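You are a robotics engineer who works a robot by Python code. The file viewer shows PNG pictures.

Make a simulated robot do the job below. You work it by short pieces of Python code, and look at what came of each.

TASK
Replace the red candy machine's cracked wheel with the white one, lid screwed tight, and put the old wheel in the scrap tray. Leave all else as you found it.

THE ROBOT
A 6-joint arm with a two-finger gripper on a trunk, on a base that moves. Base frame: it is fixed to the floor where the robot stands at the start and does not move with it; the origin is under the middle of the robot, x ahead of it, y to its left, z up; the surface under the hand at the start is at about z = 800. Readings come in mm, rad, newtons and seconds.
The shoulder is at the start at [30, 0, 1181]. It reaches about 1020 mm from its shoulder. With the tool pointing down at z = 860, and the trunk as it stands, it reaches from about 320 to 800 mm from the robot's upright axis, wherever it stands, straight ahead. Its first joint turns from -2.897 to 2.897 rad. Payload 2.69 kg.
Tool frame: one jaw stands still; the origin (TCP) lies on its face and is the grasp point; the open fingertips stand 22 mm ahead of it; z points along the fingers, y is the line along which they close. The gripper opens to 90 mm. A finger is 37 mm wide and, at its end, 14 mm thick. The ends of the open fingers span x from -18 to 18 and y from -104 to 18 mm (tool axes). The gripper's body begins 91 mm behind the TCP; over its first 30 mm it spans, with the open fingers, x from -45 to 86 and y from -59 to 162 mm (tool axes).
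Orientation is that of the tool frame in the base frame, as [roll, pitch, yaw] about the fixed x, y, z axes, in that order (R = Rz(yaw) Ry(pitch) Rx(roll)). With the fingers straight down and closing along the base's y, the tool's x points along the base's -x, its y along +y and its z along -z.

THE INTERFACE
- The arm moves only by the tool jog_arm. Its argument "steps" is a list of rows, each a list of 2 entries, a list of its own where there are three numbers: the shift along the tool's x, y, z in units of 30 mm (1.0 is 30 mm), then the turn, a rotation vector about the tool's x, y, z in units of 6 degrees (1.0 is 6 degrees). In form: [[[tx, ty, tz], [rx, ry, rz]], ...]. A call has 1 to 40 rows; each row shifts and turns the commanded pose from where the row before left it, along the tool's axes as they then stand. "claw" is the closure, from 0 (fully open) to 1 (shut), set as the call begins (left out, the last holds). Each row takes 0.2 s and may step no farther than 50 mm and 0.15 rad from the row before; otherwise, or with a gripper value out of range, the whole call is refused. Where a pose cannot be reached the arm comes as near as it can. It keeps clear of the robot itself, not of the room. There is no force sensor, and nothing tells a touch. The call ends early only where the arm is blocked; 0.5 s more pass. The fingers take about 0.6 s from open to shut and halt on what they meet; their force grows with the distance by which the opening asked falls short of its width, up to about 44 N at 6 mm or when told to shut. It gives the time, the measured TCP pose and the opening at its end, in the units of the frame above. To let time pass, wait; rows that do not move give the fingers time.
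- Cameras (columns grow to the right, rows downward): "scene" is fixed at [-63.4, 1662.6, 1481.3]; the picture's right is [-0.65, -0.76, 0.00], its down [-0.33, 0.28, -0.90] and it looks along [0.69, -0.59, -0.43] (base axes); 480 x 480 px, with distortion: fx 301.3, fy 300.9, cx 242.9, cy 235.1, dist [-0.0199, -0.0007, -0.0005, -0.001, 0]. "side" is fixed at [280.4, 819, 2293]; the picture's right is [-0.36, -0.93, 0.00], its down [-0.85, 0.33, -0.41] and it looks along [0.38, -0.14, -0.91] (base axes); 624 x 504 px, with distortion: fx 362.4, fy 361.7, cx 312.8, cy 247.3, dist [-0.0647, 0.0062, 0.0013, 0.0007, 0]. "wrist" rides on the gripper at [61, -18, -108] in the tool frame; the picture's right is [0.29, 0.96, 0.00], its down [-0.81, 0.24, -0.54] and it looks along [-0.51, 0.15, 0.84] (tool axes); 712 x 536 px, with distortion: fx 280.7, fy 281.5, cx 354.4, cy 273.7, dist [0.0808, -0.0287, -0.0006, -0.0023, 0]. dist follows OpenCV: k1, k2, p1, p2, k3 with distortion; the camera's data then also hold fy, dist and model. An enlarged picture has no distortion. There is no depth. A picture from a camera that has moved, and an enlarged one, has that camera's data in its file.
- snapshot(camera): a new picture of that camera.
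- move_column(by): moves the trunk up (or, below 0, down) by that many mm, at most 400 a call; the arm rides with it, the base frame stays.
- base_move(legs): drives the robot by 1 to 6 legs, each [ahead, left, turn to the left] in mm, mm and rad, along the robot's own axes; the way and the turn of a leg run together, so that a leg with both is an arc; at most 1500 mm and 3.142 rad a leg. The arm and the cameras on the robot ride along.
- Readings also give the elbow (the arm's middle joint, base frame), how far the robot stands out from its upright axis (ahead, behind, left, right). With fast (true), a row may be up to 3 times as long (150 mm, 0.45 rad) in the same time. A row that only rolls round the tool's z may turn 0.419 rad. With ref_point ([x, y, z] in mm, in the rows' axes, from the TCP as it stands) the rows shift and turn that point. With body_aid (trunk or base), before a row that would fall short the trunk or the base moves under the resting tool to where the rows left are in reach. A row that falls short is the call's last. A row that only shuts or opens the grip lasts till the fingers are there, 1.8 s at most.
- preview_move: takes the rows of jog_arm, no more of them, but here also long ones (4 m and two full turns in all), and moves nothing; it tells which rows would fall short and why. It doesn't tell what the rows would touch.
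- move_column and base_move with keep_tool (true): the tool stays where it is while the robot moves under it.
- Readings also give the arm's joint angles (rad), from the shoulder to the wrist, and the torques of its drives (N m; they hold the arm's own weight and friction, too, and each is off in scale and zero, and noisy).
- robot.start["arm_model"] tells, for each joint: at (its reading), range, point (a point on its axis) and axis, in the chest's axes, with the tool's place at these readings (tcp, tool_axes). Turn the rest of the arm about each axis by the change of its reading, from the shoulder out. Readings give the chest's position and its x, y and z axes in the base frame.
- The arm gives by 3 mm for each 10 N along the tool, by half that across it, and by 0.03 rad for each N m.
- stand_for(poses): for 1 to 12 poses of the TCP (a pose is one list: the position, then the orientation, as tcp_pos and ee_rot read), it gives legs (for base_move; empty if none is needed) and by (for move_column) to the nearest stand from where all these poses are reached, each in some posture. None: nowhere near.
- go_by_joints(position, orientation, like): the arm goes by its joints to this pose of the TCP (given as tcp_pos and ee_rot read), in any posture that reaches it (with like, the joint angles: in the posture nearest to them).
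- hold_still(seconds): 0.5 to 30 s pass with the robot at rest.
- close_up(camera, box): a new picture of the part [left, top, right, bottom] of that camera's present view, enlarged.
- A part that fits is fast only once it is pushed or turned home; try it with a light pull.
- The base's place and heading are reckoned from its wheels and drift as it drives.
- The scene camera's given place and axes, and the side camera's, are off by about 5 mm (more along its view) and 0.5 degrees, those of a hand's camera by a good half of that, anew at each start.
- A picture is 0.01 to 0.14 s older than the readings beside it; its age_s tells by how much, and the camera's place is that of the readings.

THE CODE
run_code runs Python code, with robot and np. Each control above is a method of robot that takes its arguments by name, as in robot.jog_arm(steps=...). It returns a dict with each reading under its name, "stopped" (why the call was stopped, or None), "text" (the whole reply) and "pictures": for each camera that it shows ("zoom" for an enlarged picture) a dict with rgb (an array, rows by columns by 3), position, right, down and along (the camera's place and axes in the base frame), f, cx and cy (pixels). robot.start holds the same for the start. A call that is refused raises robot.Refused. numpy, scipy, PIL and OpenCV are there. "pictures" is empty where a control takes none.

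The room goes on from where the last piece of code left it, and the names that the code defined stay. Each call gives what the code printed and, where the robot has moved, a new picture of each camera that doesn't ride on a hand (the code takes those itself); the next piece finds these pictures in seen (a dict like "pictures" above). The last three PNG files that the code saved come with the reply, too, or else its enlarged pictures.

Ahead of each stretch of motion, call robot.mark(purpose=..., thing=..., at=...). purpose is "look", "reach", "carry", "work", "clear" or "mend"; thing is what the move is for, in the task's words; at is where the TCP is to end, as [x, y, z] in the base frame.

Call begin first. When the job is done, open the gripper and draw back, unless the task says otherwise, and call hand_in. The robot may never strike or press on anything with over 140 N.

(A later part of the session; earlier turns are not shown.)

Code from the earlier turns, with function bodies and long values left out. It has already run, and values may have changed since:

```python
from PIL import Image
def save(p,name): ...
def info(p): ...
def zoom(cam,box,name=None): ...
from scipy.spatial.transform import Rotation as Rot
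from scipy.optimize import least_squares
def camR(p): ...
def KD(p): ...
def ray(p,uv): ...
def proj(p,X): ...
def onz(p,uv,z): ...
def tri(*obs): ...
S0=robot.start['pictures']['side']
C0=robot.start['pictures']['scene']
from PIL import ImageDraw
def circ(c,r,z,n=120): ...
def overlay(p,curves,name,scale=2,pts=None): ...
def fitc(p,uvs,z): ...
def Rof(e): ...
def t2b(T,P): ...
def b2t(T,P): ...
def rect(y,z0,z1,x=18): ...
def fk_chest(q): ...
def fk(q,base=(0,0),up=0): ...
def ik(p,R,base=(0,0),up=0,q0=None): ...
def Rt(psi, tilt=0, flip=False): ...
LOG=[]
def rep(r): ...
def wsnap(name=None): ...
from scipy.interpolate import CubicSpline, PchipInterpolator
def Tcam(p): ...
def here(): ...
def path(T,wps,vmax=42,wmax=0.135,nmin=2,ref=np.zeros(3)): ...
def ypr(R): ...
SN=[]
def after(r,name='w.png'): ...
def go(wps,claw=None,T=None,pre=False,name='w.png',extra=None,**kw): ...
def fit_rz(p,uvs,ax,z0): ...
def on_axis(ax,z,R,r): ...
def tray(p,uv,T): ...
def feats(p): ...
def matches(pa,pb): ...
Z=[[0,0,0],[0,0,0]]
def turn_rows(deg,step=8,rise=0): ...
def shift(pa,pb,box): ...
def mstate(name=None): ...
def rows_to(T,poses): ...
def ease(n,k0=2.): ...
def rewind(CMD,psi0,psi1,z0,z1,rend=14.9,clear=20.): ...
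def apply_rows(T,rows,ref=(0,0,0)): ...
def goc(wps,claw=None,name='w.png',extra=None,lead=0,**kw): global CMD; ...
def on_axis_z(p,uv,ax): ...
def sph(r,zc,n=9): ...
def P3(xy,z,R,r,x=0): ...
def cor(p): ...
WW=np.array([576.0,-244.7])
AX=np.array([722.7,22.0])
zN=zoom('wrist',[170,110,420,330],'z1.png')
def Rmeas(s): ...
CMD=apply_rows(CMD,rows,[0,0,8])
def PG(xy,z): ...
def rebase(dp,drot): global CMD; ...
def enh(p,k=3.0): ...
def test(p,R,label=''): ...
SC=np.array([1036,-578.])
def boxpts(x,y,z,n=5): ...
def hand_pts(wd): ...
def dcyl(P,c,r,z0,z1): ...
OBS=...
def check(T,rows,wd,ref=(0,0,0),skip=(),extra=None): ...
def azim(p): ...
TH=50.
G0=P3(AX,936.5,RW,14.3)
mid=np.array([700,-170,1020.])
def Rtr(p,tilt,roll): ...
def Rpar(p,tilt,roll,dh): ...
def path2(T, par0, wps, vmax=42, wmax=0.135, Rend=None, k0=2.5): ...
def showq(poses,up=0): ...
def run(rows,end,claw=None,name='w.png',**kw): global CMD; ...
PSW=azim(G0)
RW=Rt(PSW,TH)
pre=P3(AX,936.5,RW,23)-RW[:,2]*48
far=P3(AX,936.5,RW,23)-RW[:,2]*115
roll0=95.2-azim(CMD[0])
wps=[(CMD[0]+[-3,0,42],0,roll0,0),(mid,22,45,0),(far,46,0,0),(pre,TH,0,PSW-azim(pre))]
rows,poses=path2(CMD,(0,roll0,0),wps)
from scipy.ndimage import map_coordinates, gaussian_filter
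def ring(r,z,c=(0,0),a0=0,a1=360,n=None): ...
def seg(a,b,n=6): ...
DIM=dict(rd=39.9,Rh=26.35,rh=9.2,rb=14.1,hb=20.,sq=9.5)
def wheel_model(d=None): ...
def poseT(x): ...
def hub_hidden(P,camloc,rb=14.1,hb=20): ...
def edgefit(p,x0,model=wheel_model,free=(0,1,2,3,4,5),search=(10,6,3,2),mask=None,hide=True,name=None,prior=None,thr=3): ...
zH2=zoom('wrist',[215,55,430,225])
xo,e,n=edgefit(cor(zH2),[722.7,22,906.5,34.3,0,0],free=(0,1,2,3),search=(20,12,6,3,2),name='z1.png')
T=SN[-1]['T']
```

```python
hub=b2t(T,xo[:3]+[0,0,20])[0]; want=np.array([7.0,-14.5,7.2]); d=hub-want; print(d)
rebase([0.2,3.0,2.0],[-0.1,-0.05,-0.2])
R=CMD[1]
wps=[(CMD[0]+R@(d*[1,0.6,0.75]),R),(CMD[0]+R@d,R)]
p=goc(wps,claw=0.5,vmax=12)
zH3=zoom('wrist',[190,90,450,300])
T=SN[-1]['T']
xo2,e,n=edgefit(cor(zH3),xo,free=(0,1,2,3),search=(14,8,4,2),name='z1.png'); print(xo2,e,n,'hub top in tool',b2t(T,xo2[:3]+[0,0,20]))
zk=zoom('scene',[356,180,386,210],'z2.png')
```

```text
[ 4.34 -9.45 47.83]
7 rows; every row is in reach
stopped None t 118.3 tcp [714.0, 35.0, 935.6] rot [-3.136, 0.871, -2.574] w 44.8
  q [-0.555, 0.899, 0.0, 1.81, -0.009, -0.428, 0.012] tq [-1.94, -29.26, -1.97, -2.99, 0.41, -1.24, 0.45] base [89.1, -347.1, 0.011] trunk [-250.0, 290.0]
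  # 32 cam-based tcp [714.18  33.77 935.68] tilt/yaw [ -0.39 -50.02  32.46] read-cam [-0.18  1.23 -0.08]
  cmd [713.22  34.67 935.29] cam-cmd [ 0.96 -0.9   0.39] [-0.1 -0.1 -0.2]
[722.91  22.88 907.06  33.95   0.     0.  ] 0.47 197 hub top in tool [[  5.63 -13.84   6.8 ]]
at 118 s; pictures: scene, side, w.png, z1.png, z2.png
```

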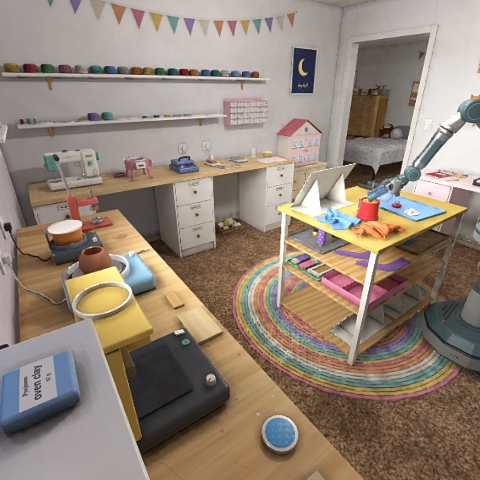

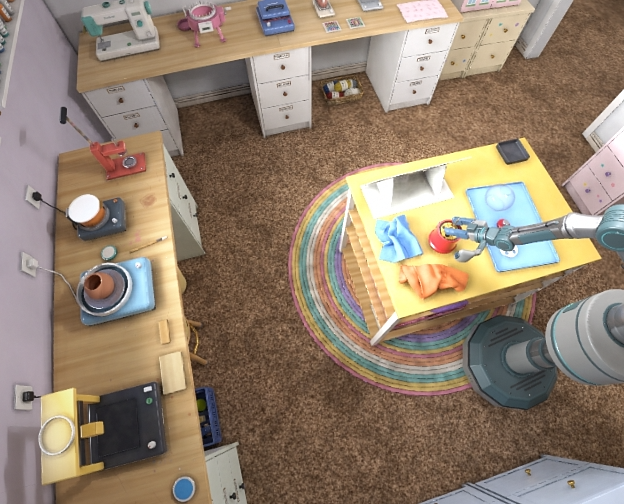

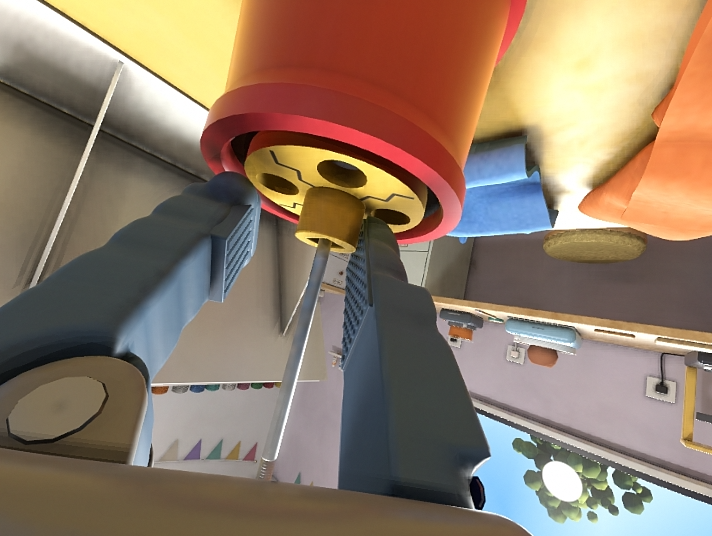

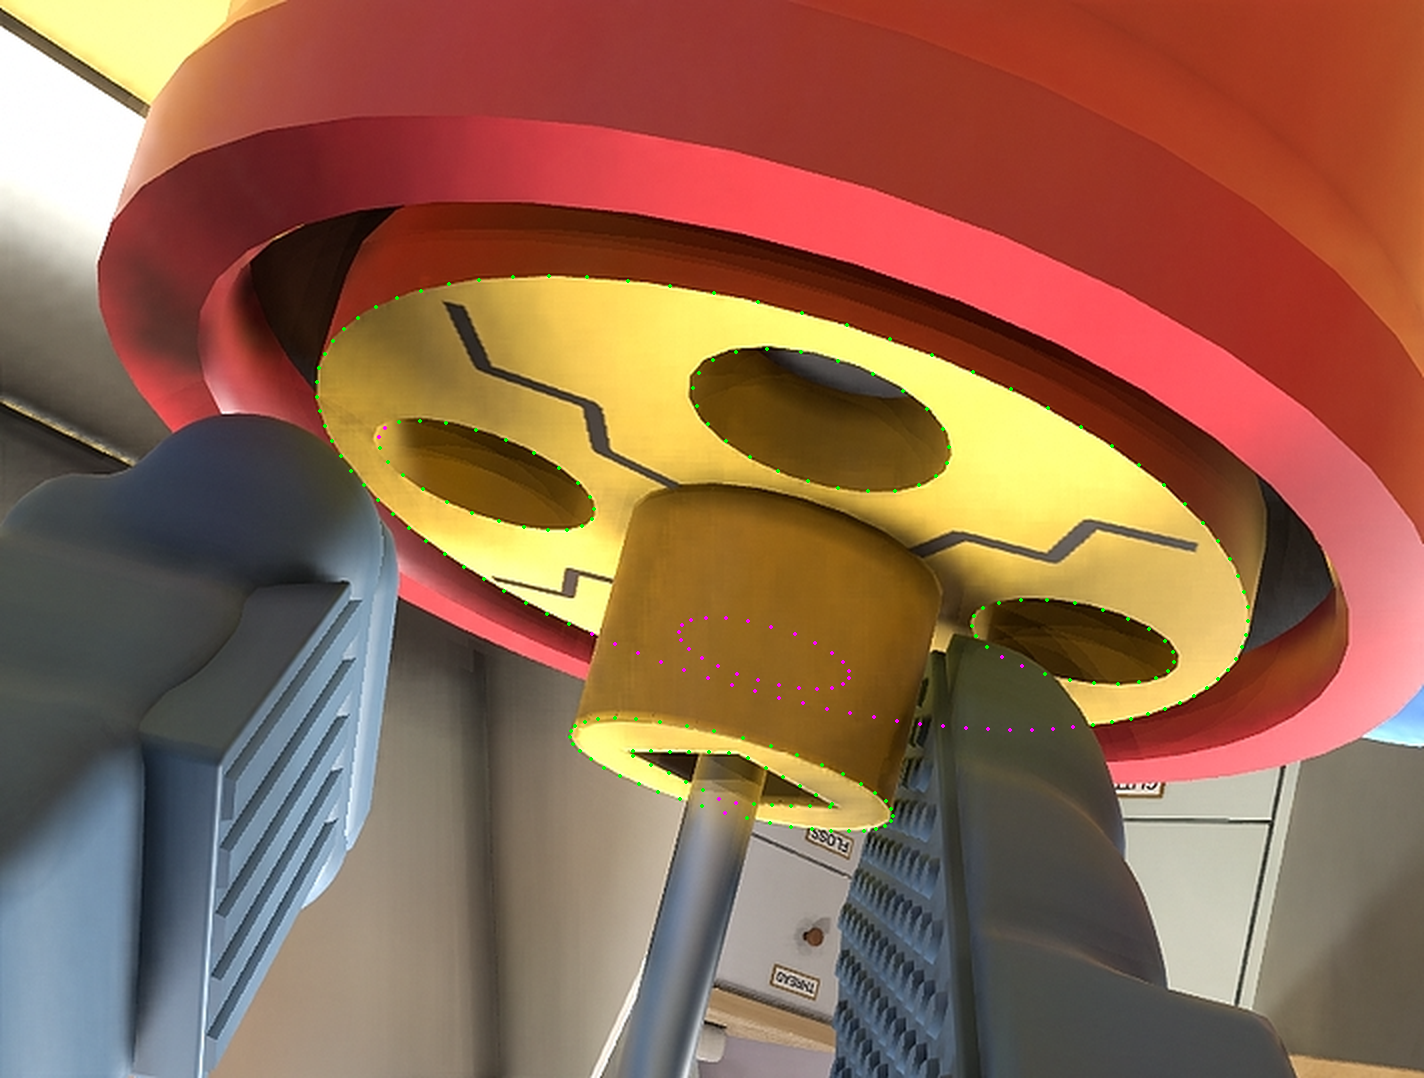

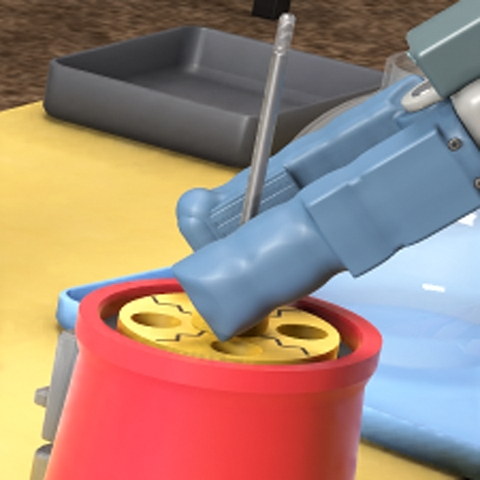

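```python
SEAT=dict(T=SN[-1]['T'],cmd=CMD,zoom=zH3,x=xo2)
robot.mark(purpose='carry',thing="the cracked wheel, to the scrap tray",at=[1039,-564,840])
r=robot.jog_arm(steps=[Z],claw=1.0); p=after(r)
def infit(x0,box=(190,90,450,300),name='z1.png',**kw):
    z=zoom('wrist',box); T=Tcam(z) if 'dist' in z else here()
    x,e,n=edgefit(cor(z),x0,name=name,**kw); Tw=poseT(x)
    Tin=(b2t(T,Tw[0])[0],T[1].T@Tw[1]); print('wheel',x,e,n,'hub top in tool',b2t(T,t2b(Tw,[0,0,20]))); return x,Tin,z
def pred(T,Tin):
    R=T[1]@Tin[1]; p=t2b(T,Tin[0])[0]
    a=Rot.from_matrix(R).as_euler('zxy',degrees=True); return np.r_[p,a[0],a[1],a[2]]
x1,Tin,_=infit(xo2,search=(8,4,2),name='z2.png')
p=goc([(CMD[0]+[0,0,25],CMD[1])],vmax=7)
x2,Tin2,zH4=infit(pred(SN[-1]['T'],Tin),search=(12,8,4,2),box=(190,40,470,300))
zk=zoom('scene',[356,176,388,210],'z3.png')
```

```text
stopped None t 119.3 tcp [714.1, 35.4, 935.7] rot [-3.137, 0.874, -2.572] w 26.7
  q [-0.553, 0.897, 0.0, 1.81, -0.024, -0.429, 0.023] tq [-3.36, -27.09, -1.85, -1.29, 0.29, -0.63, 0.51] base [89.1, -347.1, 0.011] trunk [-250.0, 290.0]
  # 33 cam-based tcp [713.95  33.3  936.35] tilt/yaw [ -0.35 -50.24  32.78] read-cam [ 0.15  2.1  -0.65]
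wheel [721.68  22.53 907.45  34.14  -0.87  -0.22] 0.26 187 hub top in tool [[  6.35 -12.91   6.36]]
6 rows; every row is in reach
stopped None t 121.4 tcp [713.1, 35.0, 961.2] rot [-3.138, 0.871, -2.575] w 26.7
  q [-0.555, 0.845, 0.0, 1.826, -0.024, -0.389, 0.024] tq [-2.17, -29.28, -1.84, -3.31, 0.45, -1.25, 0.43] base [89.1, -347.1, 0.011] trunk [-250.0, 290.0]
  # 34 cam-based tcp [712.33  33.51 961.16] tilt/yaw [ -0.16 -50.04  32.58] read-cam [0.77 1.49 0.04]
  cmd [713.22  34.67 960.29] cam-cmd [-0.89 -1.16  0.87] [ 0.04 -0.04  0.1 ]
wheel [719.88  22.72 932.25  34.2   -0.89   0.06] 0.26 192 hub top in tool [[  6.37 -12.89   6.32]]
at 121 s; pictures: scene, side, w.png, z1.png, z3.png
```

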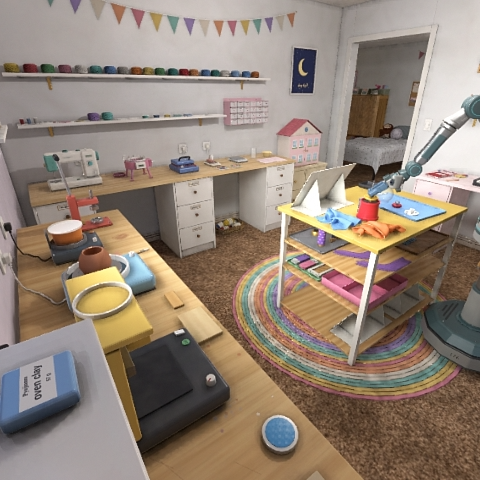

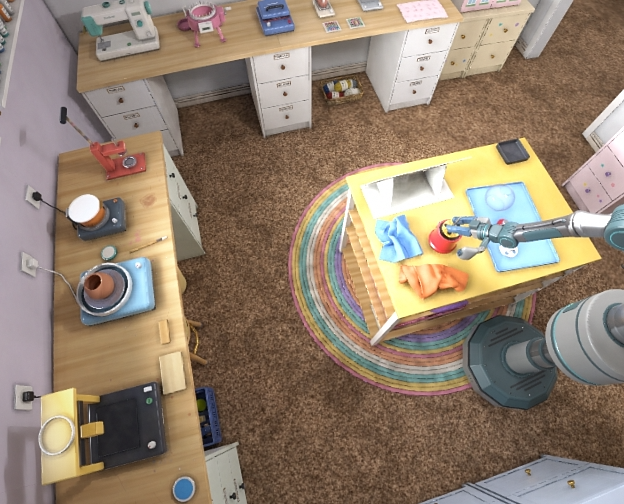

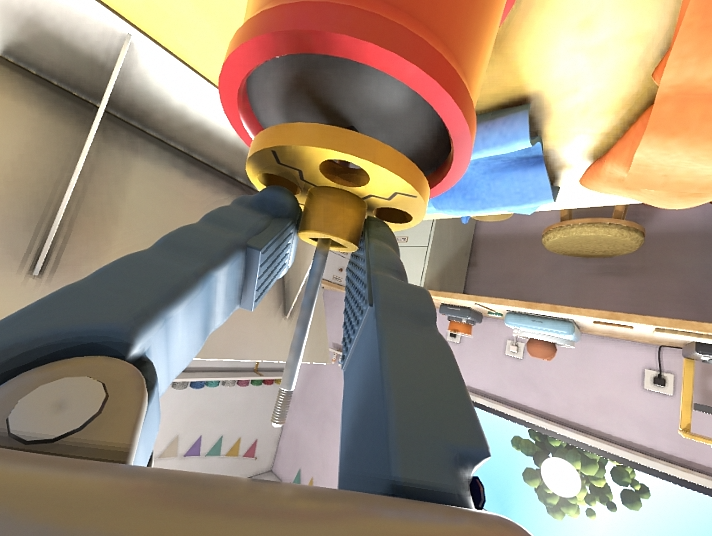

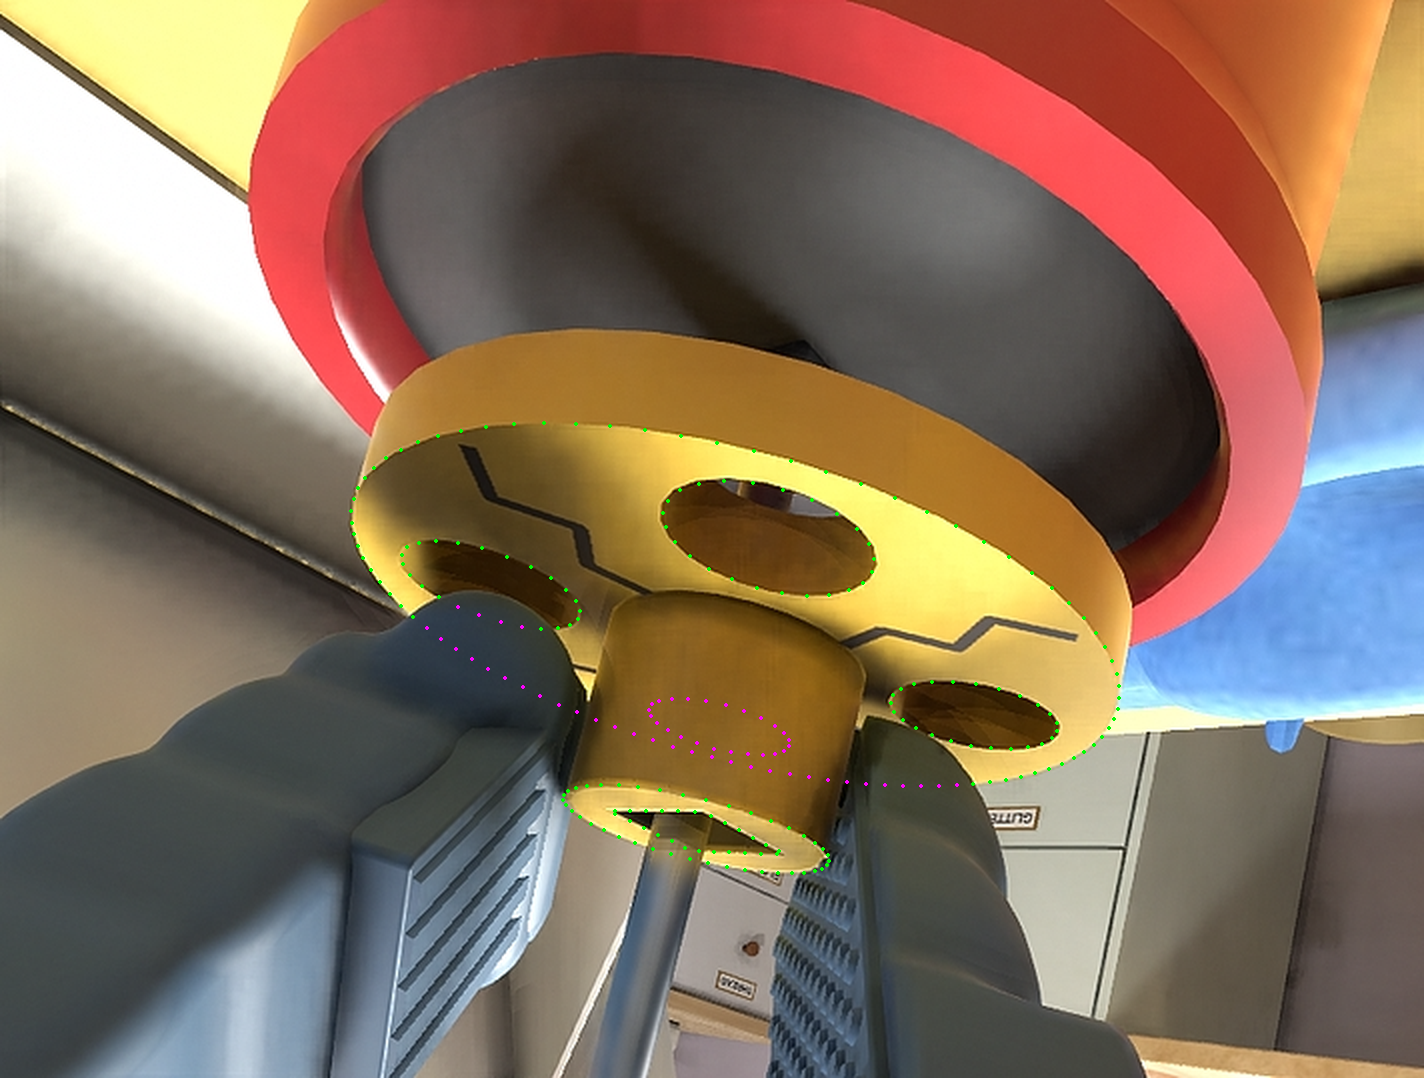

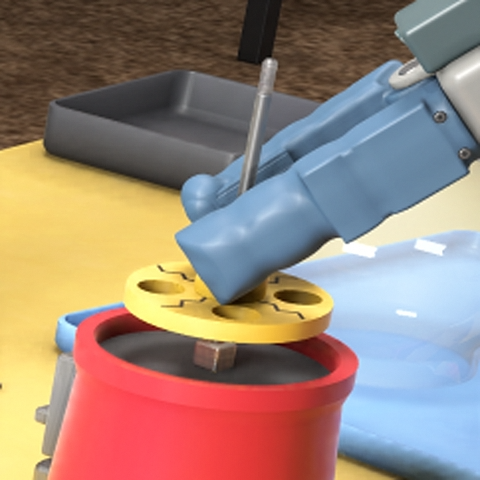

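```python
TinO=Tin2
p=goc([(CMD[0]+[1.0,0.3,118],CMD[1])],vmax=16)
x3,Tin3,zH5=infit(pred(SN[-1]['T'],TinO),search=(8,4,2),box=(190,40,470,300),name=None)
zPeg=zoom('side',[436,226,456,244],'z1.png'); zPeg2=zoom('scene',[361,193,377,209],'z2.png'); mstate()
```

```text
9 rows; every row is in reach
stopped None t 123.9 tcp [713.5, 34.9, 1078.4] rot [-3.139, 0.872, -2.572] w 26.7
  q [-0.553, 0.625, 0.0, 1.829, -0.051, -0.175, 0.051] tq [-2.01, -26.75, -2.05, -5.07, 0.47, -1.27, 0.43] base [89.1, -347.1, 0.011] trunk [-250.0, 290.0]
  # 35 cam-based tcp [ 713.19   33.03 1076.9 ] tilt/yaw [ -0.2  -50.01  32.57] read-cam [0.31 1.87 1.5 ]
  cmd [ 714.22   34.97 1078.29] cam-cmd [-1.03 -1.94 -1.4 ] [-0.   -0.03  0.06]
wheel [ 720.75   22.23 1047.97   34.19   -0.92    0.09] 0.26 190 hub top in tool [[  6.36 -12.89   6.36]]
{'footL': ((0.16), (0.03)), 'footR': ((0.37), (-0.02)), 'coin': ((-0.24), (0.45)), 'wheel': ((12.0), (-7.95)), 'lidR': ((3.09), (-4.31)), 'lidL': ((-7.09), (12.0)), 'globeR': ((-11.25), (3.9)), 'tray': ((0.12), (-0.14))}
at 124 s; pictures: scene, side, w.png, z1.png, z2.png
```

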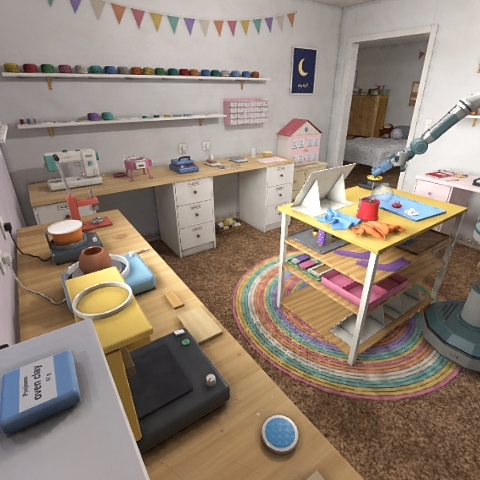

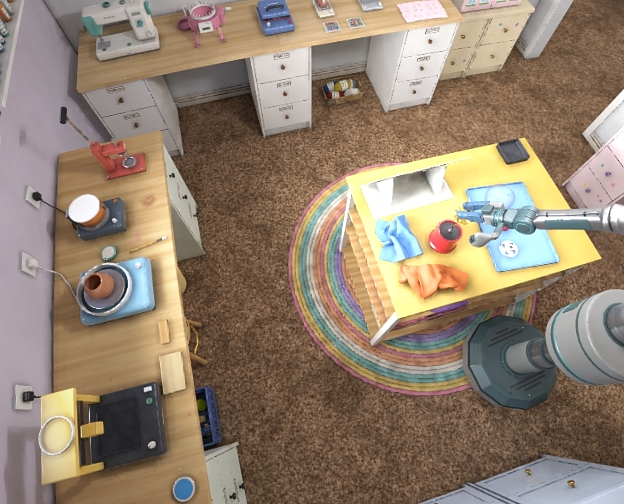

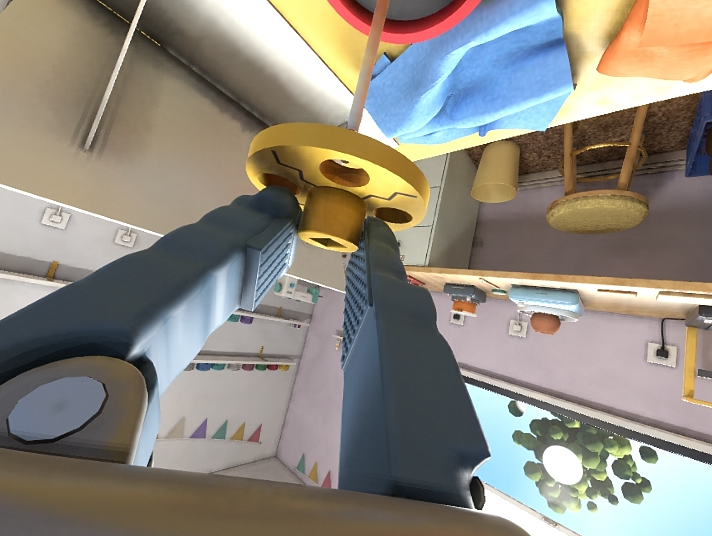

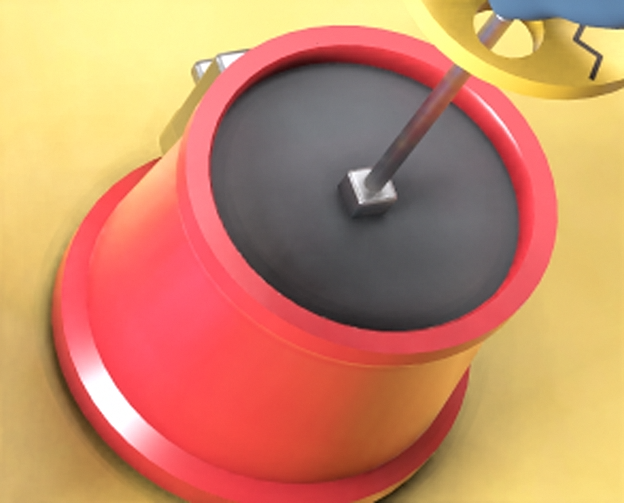

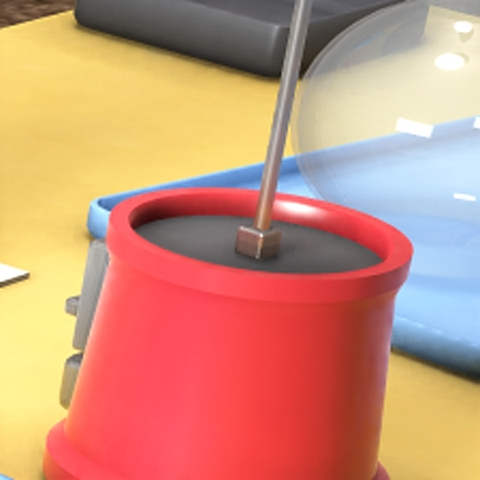

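```python
Pp=np.array([onz(zPeg,u,916)[:2] for u in [(347,171),(396,197),(361,201)]]); print(Pp,np.degrees(np.arctan2(*(Pp[0]-Pp[2])[::-1])),np.degrees(np.arctan2(*(Pp[1]-Pp[2])[::-1])))
print('easel',onz(cor(SN[2]['p']),(479,242),802),onz(cor(SN[2]['p']),(612,229),802),tri((S0,(467,160)),(C0,(356,164))))
wheelpts=t2b(TinO,np.vstack([circ((0,0),40,-8,24),circ((0,0),40,0,24)]))
def tcp_for(center,z,th):   # TCP that puts the held wheel's disc top centre at (center,z), tool in the arm's plane
    p=np.array([*center,z+29.])
    for _ in range(4):
        R=Rt(azim(p),th); p=np.array([*center,z])-R@TinO[0]
    return p
pS=tcp_for(SC,812,TH); print(pS,azim(pS))
wps=[([790,-200,1070],TH,0,0),([950,-470,975],TH,0,0),(pS+[-6,2,48],TH,0,0),(pS+[0,0,18],TH,0,0)]
rows,poses=path2(CMD,(TH,0,0),wps); print(len(rows),robot.preview_move(steps=rows)['text'])
OBS['scrap']=(np.array([1042,-582.]),85,800,826); OBS['easel']=(np.array([1060,0.]),170,800,1020)
check(CMD,rows,28,extra=dict(wheel=wheelpts))
print(robot.preview_move(steps=rows+rows_to(poses[-1],[(pS+[0,0,-5],poses[-1][1])]))['text'])
showq(poses)
```

```text
[[723.43  27.73]
 [710.68  18.48]
 [713.21  28.82]] -6.090093933603072 -103.73949273345502
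easel [ 909.41 -149.25  802.  ] [1096.5  -164.18  802.  ] (array([ 929.23, -123.81, 1072.7 ]), array([3.34, 3.34]))
[1038.49 -565.12  840.94] -13.349815896575931
20 every row is in reach
{'base': (129.2, 'wheel', 4), 'rod': (11.8, 'wheel', 2), 'globe': (51.8, 'wheel', 13), 'lid': (189.4, 'cam', 12), 'table': (18.4, 'wheel', 20), 'scrap': (-4.6, 'wheel', 20), 'easel': (114.1, 'wheel', 4)}
would fall short: row 21 (row 21: the arm is stretched; short by 10.0 mm and 0.0 rad; the last pose is in reach with the trunk moved by -50.0 mm; with body_aid the robot looks for a place from which the rows are in reach)
1 [ 716.   26. 1078.] [-0.56  0.62  0.    1.84  0.04 -0.19 -0.03] 0.0
2 [ 723.    1. 1078.] [-0.52  0.61  0.    1.86  0.03 -0.2  -0.03] 0.0
3 [ 734.  -42. 1077.] [-0.46  0.59  0.    1.9   0.02 -0.22 -0.02] 0.0
4 [ 747.  -83. 1076.] [-0.4   0.59  0.    1.92  0.01 -0.24 -0.01] 0.0
5 [ 760. -124. 1074.] [-0.34  0.59  0.    1.92  0.   -0.24 -0.  ] 0.0
6 [ 775. -164. 1072.] [-0.27  0.59  0.    1.92  0.   -0.24 -0.  ] 0.0
7 [ 791. -202. 1070.] [-0.21  0.61  0.    1.9   0.   -0.24 -0.  ] 0.0
8 [ 808. -240. 1065.] [-0.15  0.63  0.    1.86  0.   -0.23 -0.  ] 0.0
9 [ 827. -278. 1057.] [-0.1   0.67  0.    1.82  0.   -0.22 -0.  ] 0.0
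10 [ 848. -315. 1046.] [-0.04  0.72  0.    1.75  0.   -0.21 -0.  ] 0.0
11 [ 869. -352. 1033.] [ 0.01  0.78  0.    1.67  0.   -0.19 -0.  ] 0.0
12 [ 892. -387. 1018.] [ 0.05  0.85  0.    1.58  0.   -0.16 -0.  ] 0.0
13 [ 914. -421. 1002.] [ 0.09  0.92  0.    1.47  0.   -0.13 -0.  ] 0.0
14 [ 937. -453.  985.] [ 0.13  1.    0.    1.35  0.   -0.09 -0.  ] 0.0
15 [ 960. -484.  967.] [ 0.16  1.09  0.    1.21  0.01 -0.04 -0.01] 0.0
16 [ 987. -517.  947.] [ 0.19  1.21  0.    1.01 -0.01  0.05  0.01] 0.0
17 [1013. -547.  922.] [ 0.22  1.37  0.    0.74 -0.    0.16  0.  ] 0.0
18 [1031. -563.  892.] [ 0.23  1.6   0.    0.34 -0.    0.34  0.  ] 0.0
19 [1037. -565.  868.] [ 0.23  1.69  0.    0.2  -0.    0.37  0.  ] 8.4
20 [1038. -565.  859.] [ 0.23  1.7   0.    0.2  -0.    0.35  0.  ] 11.5
at 124 s; pictures: scene, side
```

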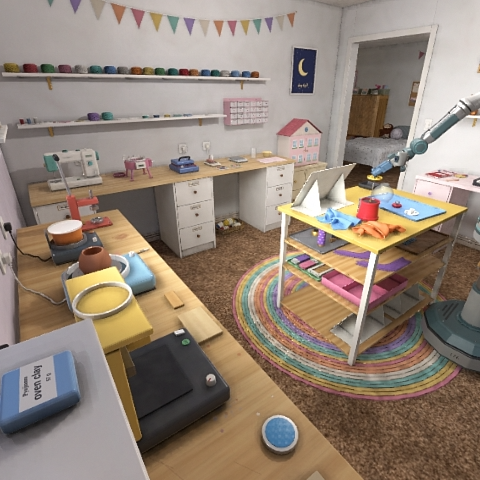

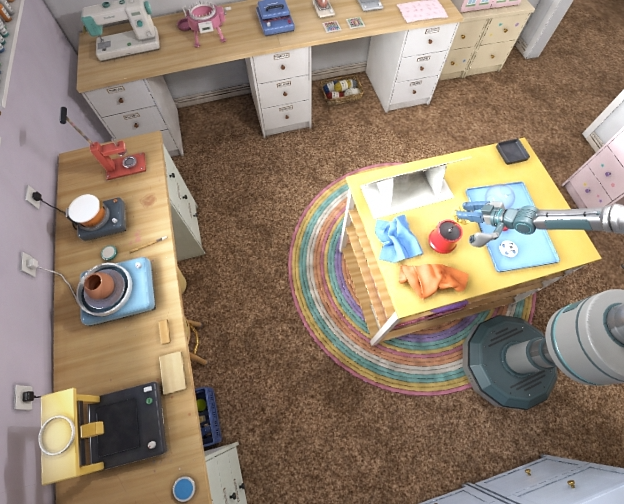

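```python
OBS['easel']=(np.array([1090,30.]),190,800,1075); OBS['easel2']=(np.array([975,-90.]),62,800,1075)
wps=[([790,-200,1072],TH,0,0),([945,-460,1010],TH,0,0),(pS+[0,0,100],TH,0,0)]
rows,poses=path2(CMD,(TH,0,0),wps); print(len(rows),robot.preview_move(steps=rows)['text']); check(CMD,rows,28,extra=dict(wheel=wheelpts))
p=run(rows,poses[-1])
zT=zoom('side',[490,125,555,180],'z1.png'); zT2=zoom('wrist',[230,0,530,230],'z2.png')
```

```text
18 every row is in reach
{'base': (129.5, 'wheel', 4), 'rod': (11.3, 'wheel', 2), 'globe': (70.3, 'wheel', 12), 'lid': (198.7, 'wheel', 9), 'table': (100.4, 'wheel', 18), 'scrap': (77.4, 'wheel', 18), 'easel': (129.7, 'wheel', 3), 'easel2': (111.3, 'wheel', 6)}
stopped None t 127.9 tcp [1040.0, -567.8, 939.6] rot [3.138, 0.882, 2.911] w 26.7
  q [0.236, 1.51, 0.0, 0.4, 0.003, 0.363, -0.005] tq [-2.78, -38.92, -1.95, -7.54, 0.36, -1.3, 0.48] base [89.1, -347.1, 0.011] trunk [-250.0, 290.0]
  # 36 cam-based tcp [1040.74 -568.98  939.63] tilt/yaw [  0.17 -50.51 -13.18] read-cam [-0.74  1.18 -0.03]
  cmd [1038.49 -565.12  940.94] cam-cmd [ 2.25 -3.86 -1.31] [-0.01 -0.52  0.3 ]
at 128 s; pictures: scene, side, w.png, z1.png, z2.png
```

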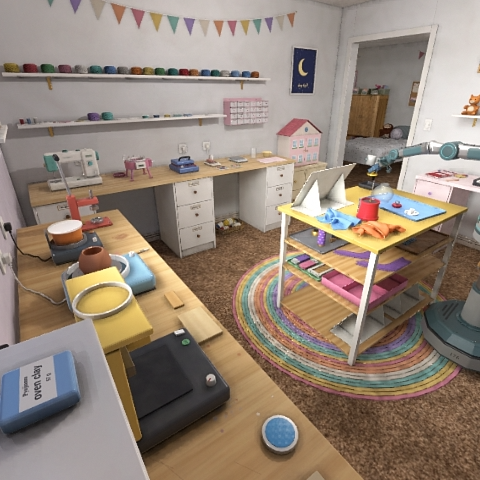

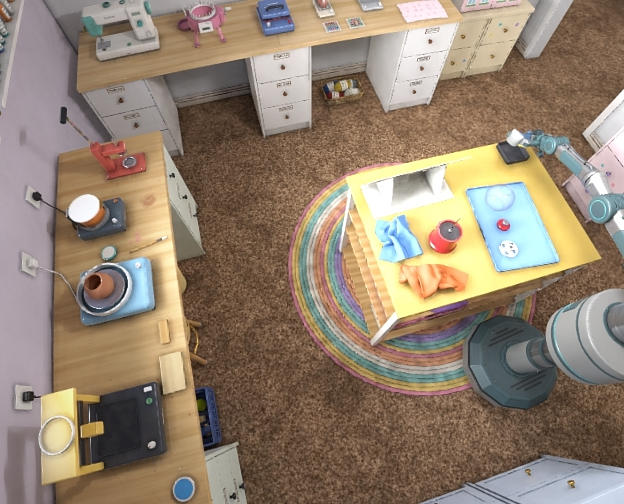

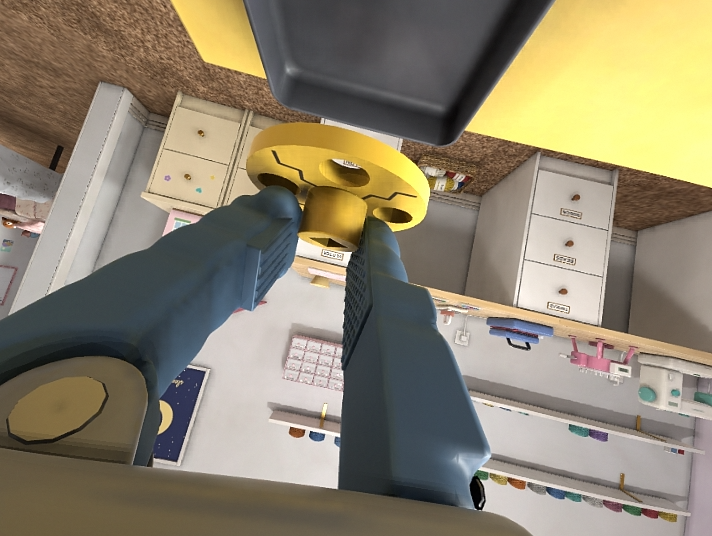

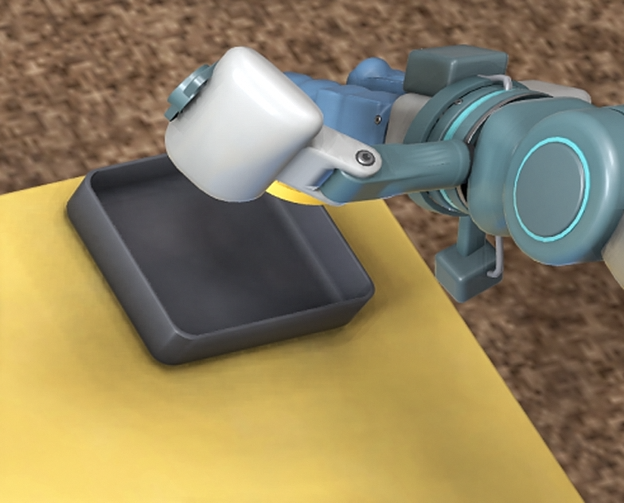

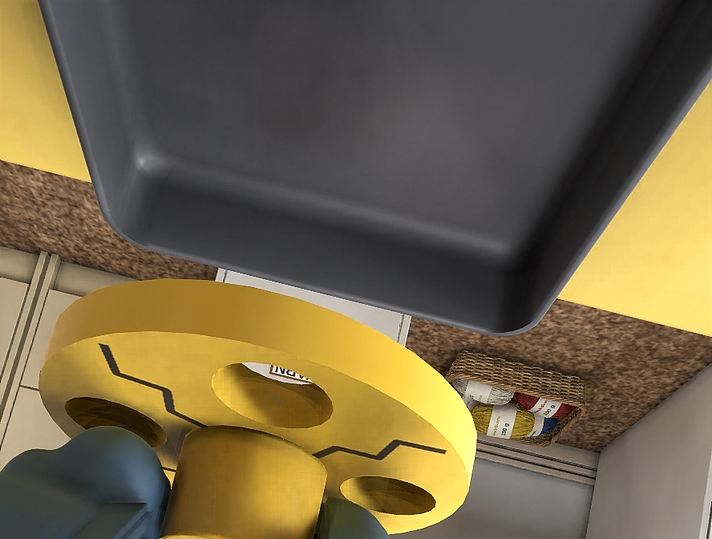

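```python
T=SN[-1]['T']; print('wheel centre',t2b(T,TinO[0]))
for zr_ in (826,830): print(zr_,[onz(cor(zT2),u,zr_)[:2] for u in [(40,0),(98,195),(150,251),(480,331),(550,303),(711,88)]])
robot.mark(purpose='carry',thing="the cracked wheel, into the scrap tray",at=list(pS))
r=robot.move_column(by=-80); CMD=(CMD[0]+[0,0,-80],CMD[1]); p=after(r)
T=SN[-1]['T']; print('wheel centre',t2b(T,TinO[0]))
zT=zoom('side',[490,125,555,180],'z1.png'); zT3=zoom('scene',[345,165,395,205],'z2.png')
```

```text
wheel centre [[1038.58 -581.88  910.67]]
826 [array([1031.68, -646.26]), array([1082.87, -651.27]), array([1102.38, -641.24]), array([1112.05, -537.44]), array([1094.06, -521.77]), array([1028.82, -513.45])]
830 [array([1028.22, -643.62]), array([1077.87, -648.48]), array([1096.79, -638.75]), array([1106.18, -538.07]), array([1088.73, -522.87]), array([1025.45, -514.8 ])]
stopped None t 129.4 tcp [1040.6, -568.8, 861.6] rot [3.135, 0.879, 2.912] w 26.7
  q [0.237, 1.494, 0.0, 0.424, 0.005, 0.356, -0.007] tq [-2.36, -38.1, -2.05, -7.85, 0.33, -1.37, 0.49] base [89.1, -347.1, 0.011] trunk [-170.0, 370.0]
  # 37 cam-based tcp [1039.53 -570.23  860.86] tilt/yaw [  0.1  -50.48 -13.1 ] read-cam [1.07 1.43 0.74]
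wheel centre [[1037.36 -583.15  831.91]]
at 129 s; pictures: scene, side, w.png, z1.png, z2.png
```

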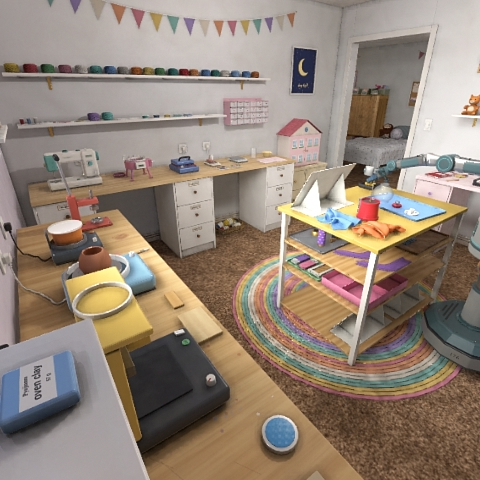

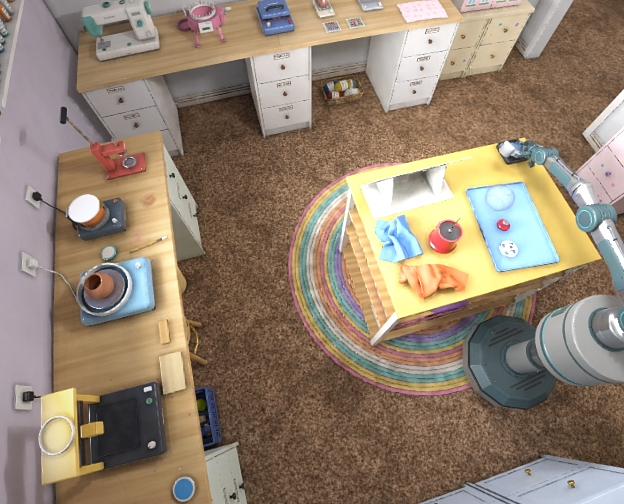

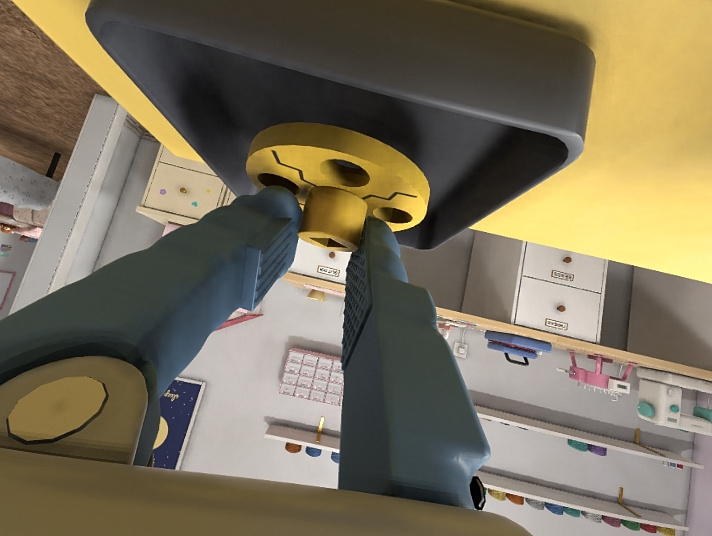

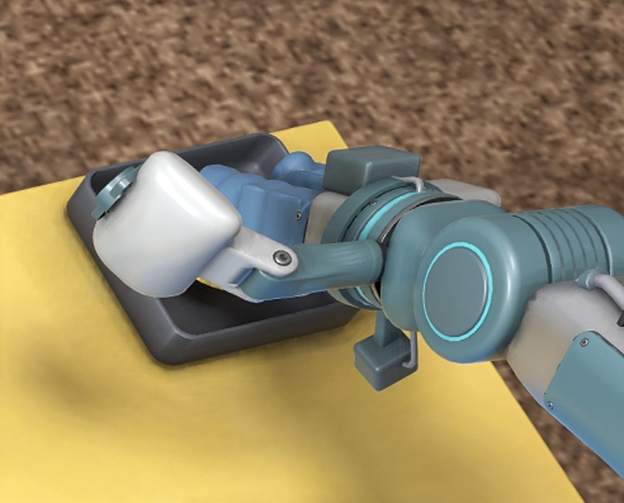

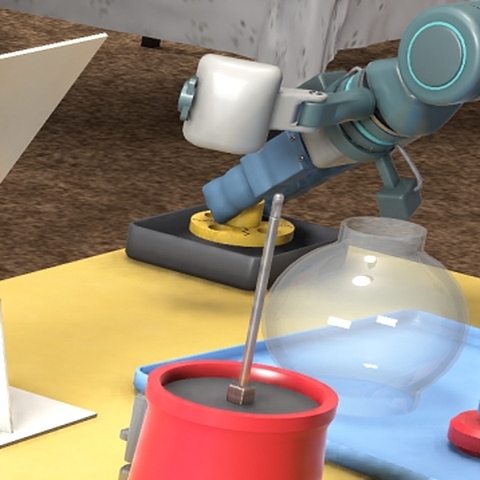

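```python
rebase([1.5,-4,0],[0,-0.3,0.3])
p=goc([(CMD[0]+[-2,1,-23],CMD[1])],vmax=7)
T=SN[-1]['T']; print('wheel centre',t2b(T,TinO[0]))
zT3=zoom('scene',[345,165,395,205],'z2.png')
```

```text
6 rows; every row is in reach
stopped None t 130.8 tcp [1038.8, -567.4, 840.6] rot [3.134, 0.884, 2.91] w 26.7
  q [0.236, 1.534, 0.0, 0.4, 0.005, 0.337, -0.007] tq [-3.63, -32.84, -1.96, -4.79, 0.52, -0.16, 0.44] base [89.1, -347.1, 0.011] trunk [-170.0, 370.0]
  # 38 cam-based tcp [1039.19 -568.96  839.84] tilt/yaw [  0.22 -50.65 -13.25] read-cam [-0.39  1.56  0.76]
  cmd [1037.99 -568.12  837.94] cam-cmd [ 1.2  -0.84  1.9 ] [-0.01 -0.36 -0.03]
wheel centre [[1037.09 -581.86  810.88]]
at 131 s; pictures: scene, side, w.png, z2.png
```

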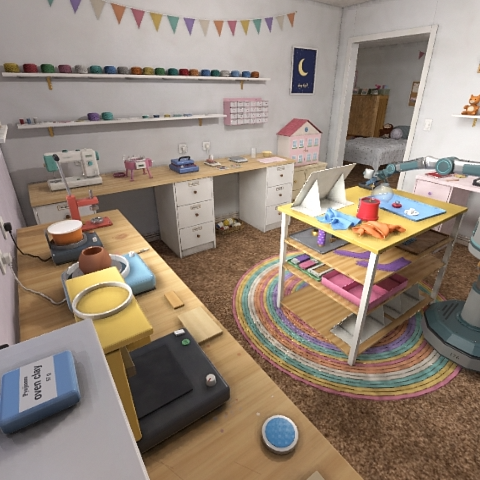

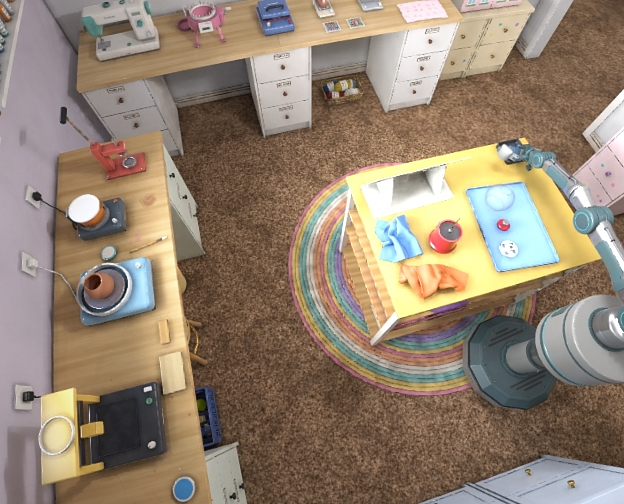

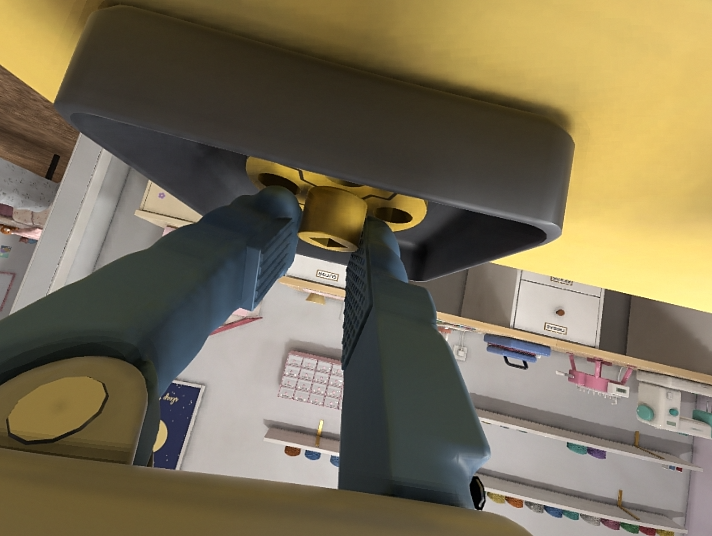

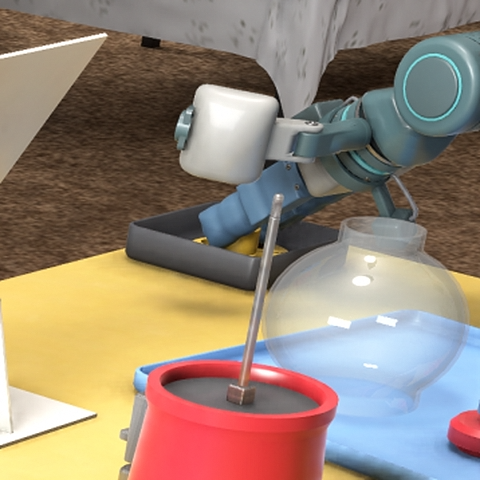

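```python
robot.mark(purpose='clear',thing="the cracked wheel in the scrap tray",at=list(CMD[0]+[0,3,86]))
rows=[Z]+rows_to(CMD,[(CMD[0]+CMD[1]@[0,3,0]+[0,0,6],CMD[1])])
r=robot.jog_arm(steps=rows,claw=0.5); CMD=apply_rows(CMD,rows)
r=robot.move_column(by=80); CMD=(CMD[0]+[0,0,80],CMD[1]); p=after(r); print(CMD[0])
zT=zoom('side',[490,125,555,180],'z1.png')
PSP=31.6; RP=Rt(PSP,TH)
hubW=np.array([*WW,829.5])
preW=hubW-RP@np.array([6.5,-22,42]); print(preW,azim(preW))
wps=[([900,-510,1000],TH,0,0),([680,-400,985],TH,0,0),(preW-RP[:,2]*10+[8,-12,45],TH,0,12),(preW,TH,0,PSP-azim(preW))]
rows,poses=path2(CMD,(TH,0,0),wps); print(len(rows),robot.preview_move(steps=rows)['text']); OBS['white']=(WW,40,803,830); check(CMD,rows,45); showq(poses)
```

```text
stopped None t 134.0 tcp [1038.1, -564.4, 921.3] rot [3.134, 0.883, 2.905] w 44.2
  q [0.232, 1.511, 0.0, 0.426, -0.003, 0.333, 0.007] tq [-2.69, -41.96, -1.92, -6.61, 0.36, -1.37, 0.48] base [89.1, -347.1, 0.011] trunk [-250.0, 290.0]
  # 39 cam-based tcp [1038.52 -565.88  921.42] tilt/yaw [  0.47 -50.47 -13.53] read-cam [-0.42  1.48 -0.12]
[1038.67 -565.2   923.94]
[ 540.63 -240.63  861.48] 14.117553623527446
19 would fall short: row 14, 15, 16 (row 14: joint 3 at its end (1 is at the shoulder); short by 5.0 mm and 0.017 rad; another posture of the arm reaches the last pose; with body_aid the robot looks for a place from which the rows are in reach)
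{'base': (223.1, 'fix', 19), 'rod': (254.9, 'lamp', 13), 'globe': (57.6, 'fix', 10), 'lid': (67.0, 'mov', 19), 'table': (28.5, 'mov', 19), 'scrap': (70.6, 'mov', 1), 'easel': (227.7, 'lamp', 4), 'easel2': (201.3, 'lamp', 6), 'white': (1.5, 'mov', 19)}
1 [1032. -563.  929.] [ 0.23  1.48  0.    0.49  0.02  0.3  -0.02] 0.0
2 [1012. -556.  946.] [ 0.23  1.33  0.    0.76  0.03  0.17 -0.03] 0.0
3 [ 979. -543.  970.] [ 0.22  1.16  0.    1.05  0.05  0.06 -0.06] 0.0
4 [ 945. -529.  990.] [ 0.22  1.04  0.    1.26 -0.05 -0.03  0.05] 0.0
5 [ 910. -514.  999.] [ 0.21  0.95  0.    1.43 -0.   -0.11  0.  ] 0.0
6 [ 875. -499. 1000.] [ 0.2   0.87  0.    1.59  0.   -0.2  -0.  ] 0.0
7 [ 837. -483.  999.] [ 0.19  0.81  0.    1.74  0.   -0.29 -0.  ] 0.0
8 [ 798. -466.  997.] [ 0.17  0.75  0.    1.89  0.   -0.37 -0.  ] 0.0
9 [ 760. -447.  994.] [ 0.15  0.71  0.    2.02  0.   -0.46 -0.  ] 0.0
10 [ 724. -428.  990.] [ 0.13  0.67  0.    2.14  0.   -0.54 -0.  ] 0.0
11 [ 690. -407.  986.] [ 0.1   0.64  0.    2.25  0.   -0.62 -0.  ] 0.0
12 [ 658. -383.  981.] [ 0.07  0.62  0.    2.35 -0.01 -0.7   0.  ] 0.0
13 [ 623. -353.  972.] [ 0.03  0.63  0.    2.45 -0.05 -0.8   0.  ] 0.0
14 [ 589. -321.  959.] [-0.01  0.66  0.    2.53 -0.11 -0.91 -0.01] 0.0
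15 [ 562. -290.  943.] [-0.05  0.71  0.    2.57 -0.19 -1.   -0.03] 3.5
16 [ 545. -265.  924.] [-0.06  0.78  0.    2.57 -0.27 -1.07 -0.07] 5.8
17 [ 541. -249.  896.] [-0.07  0.87  0.    2.54 -0.34 -1.13 -0.12] 0.0
18 [ 541. -243.  870.] [-0.06  0.96  0.    2.49 -0.39 -1.15 -0.15] 0.0
19 [ 541. -241.  861.] [-0.05  0.98  0.    2.48 -0.41 -1.16 -0.16] 0.0
at 134 s; pictures: scene, side, w.png, z1.png
```

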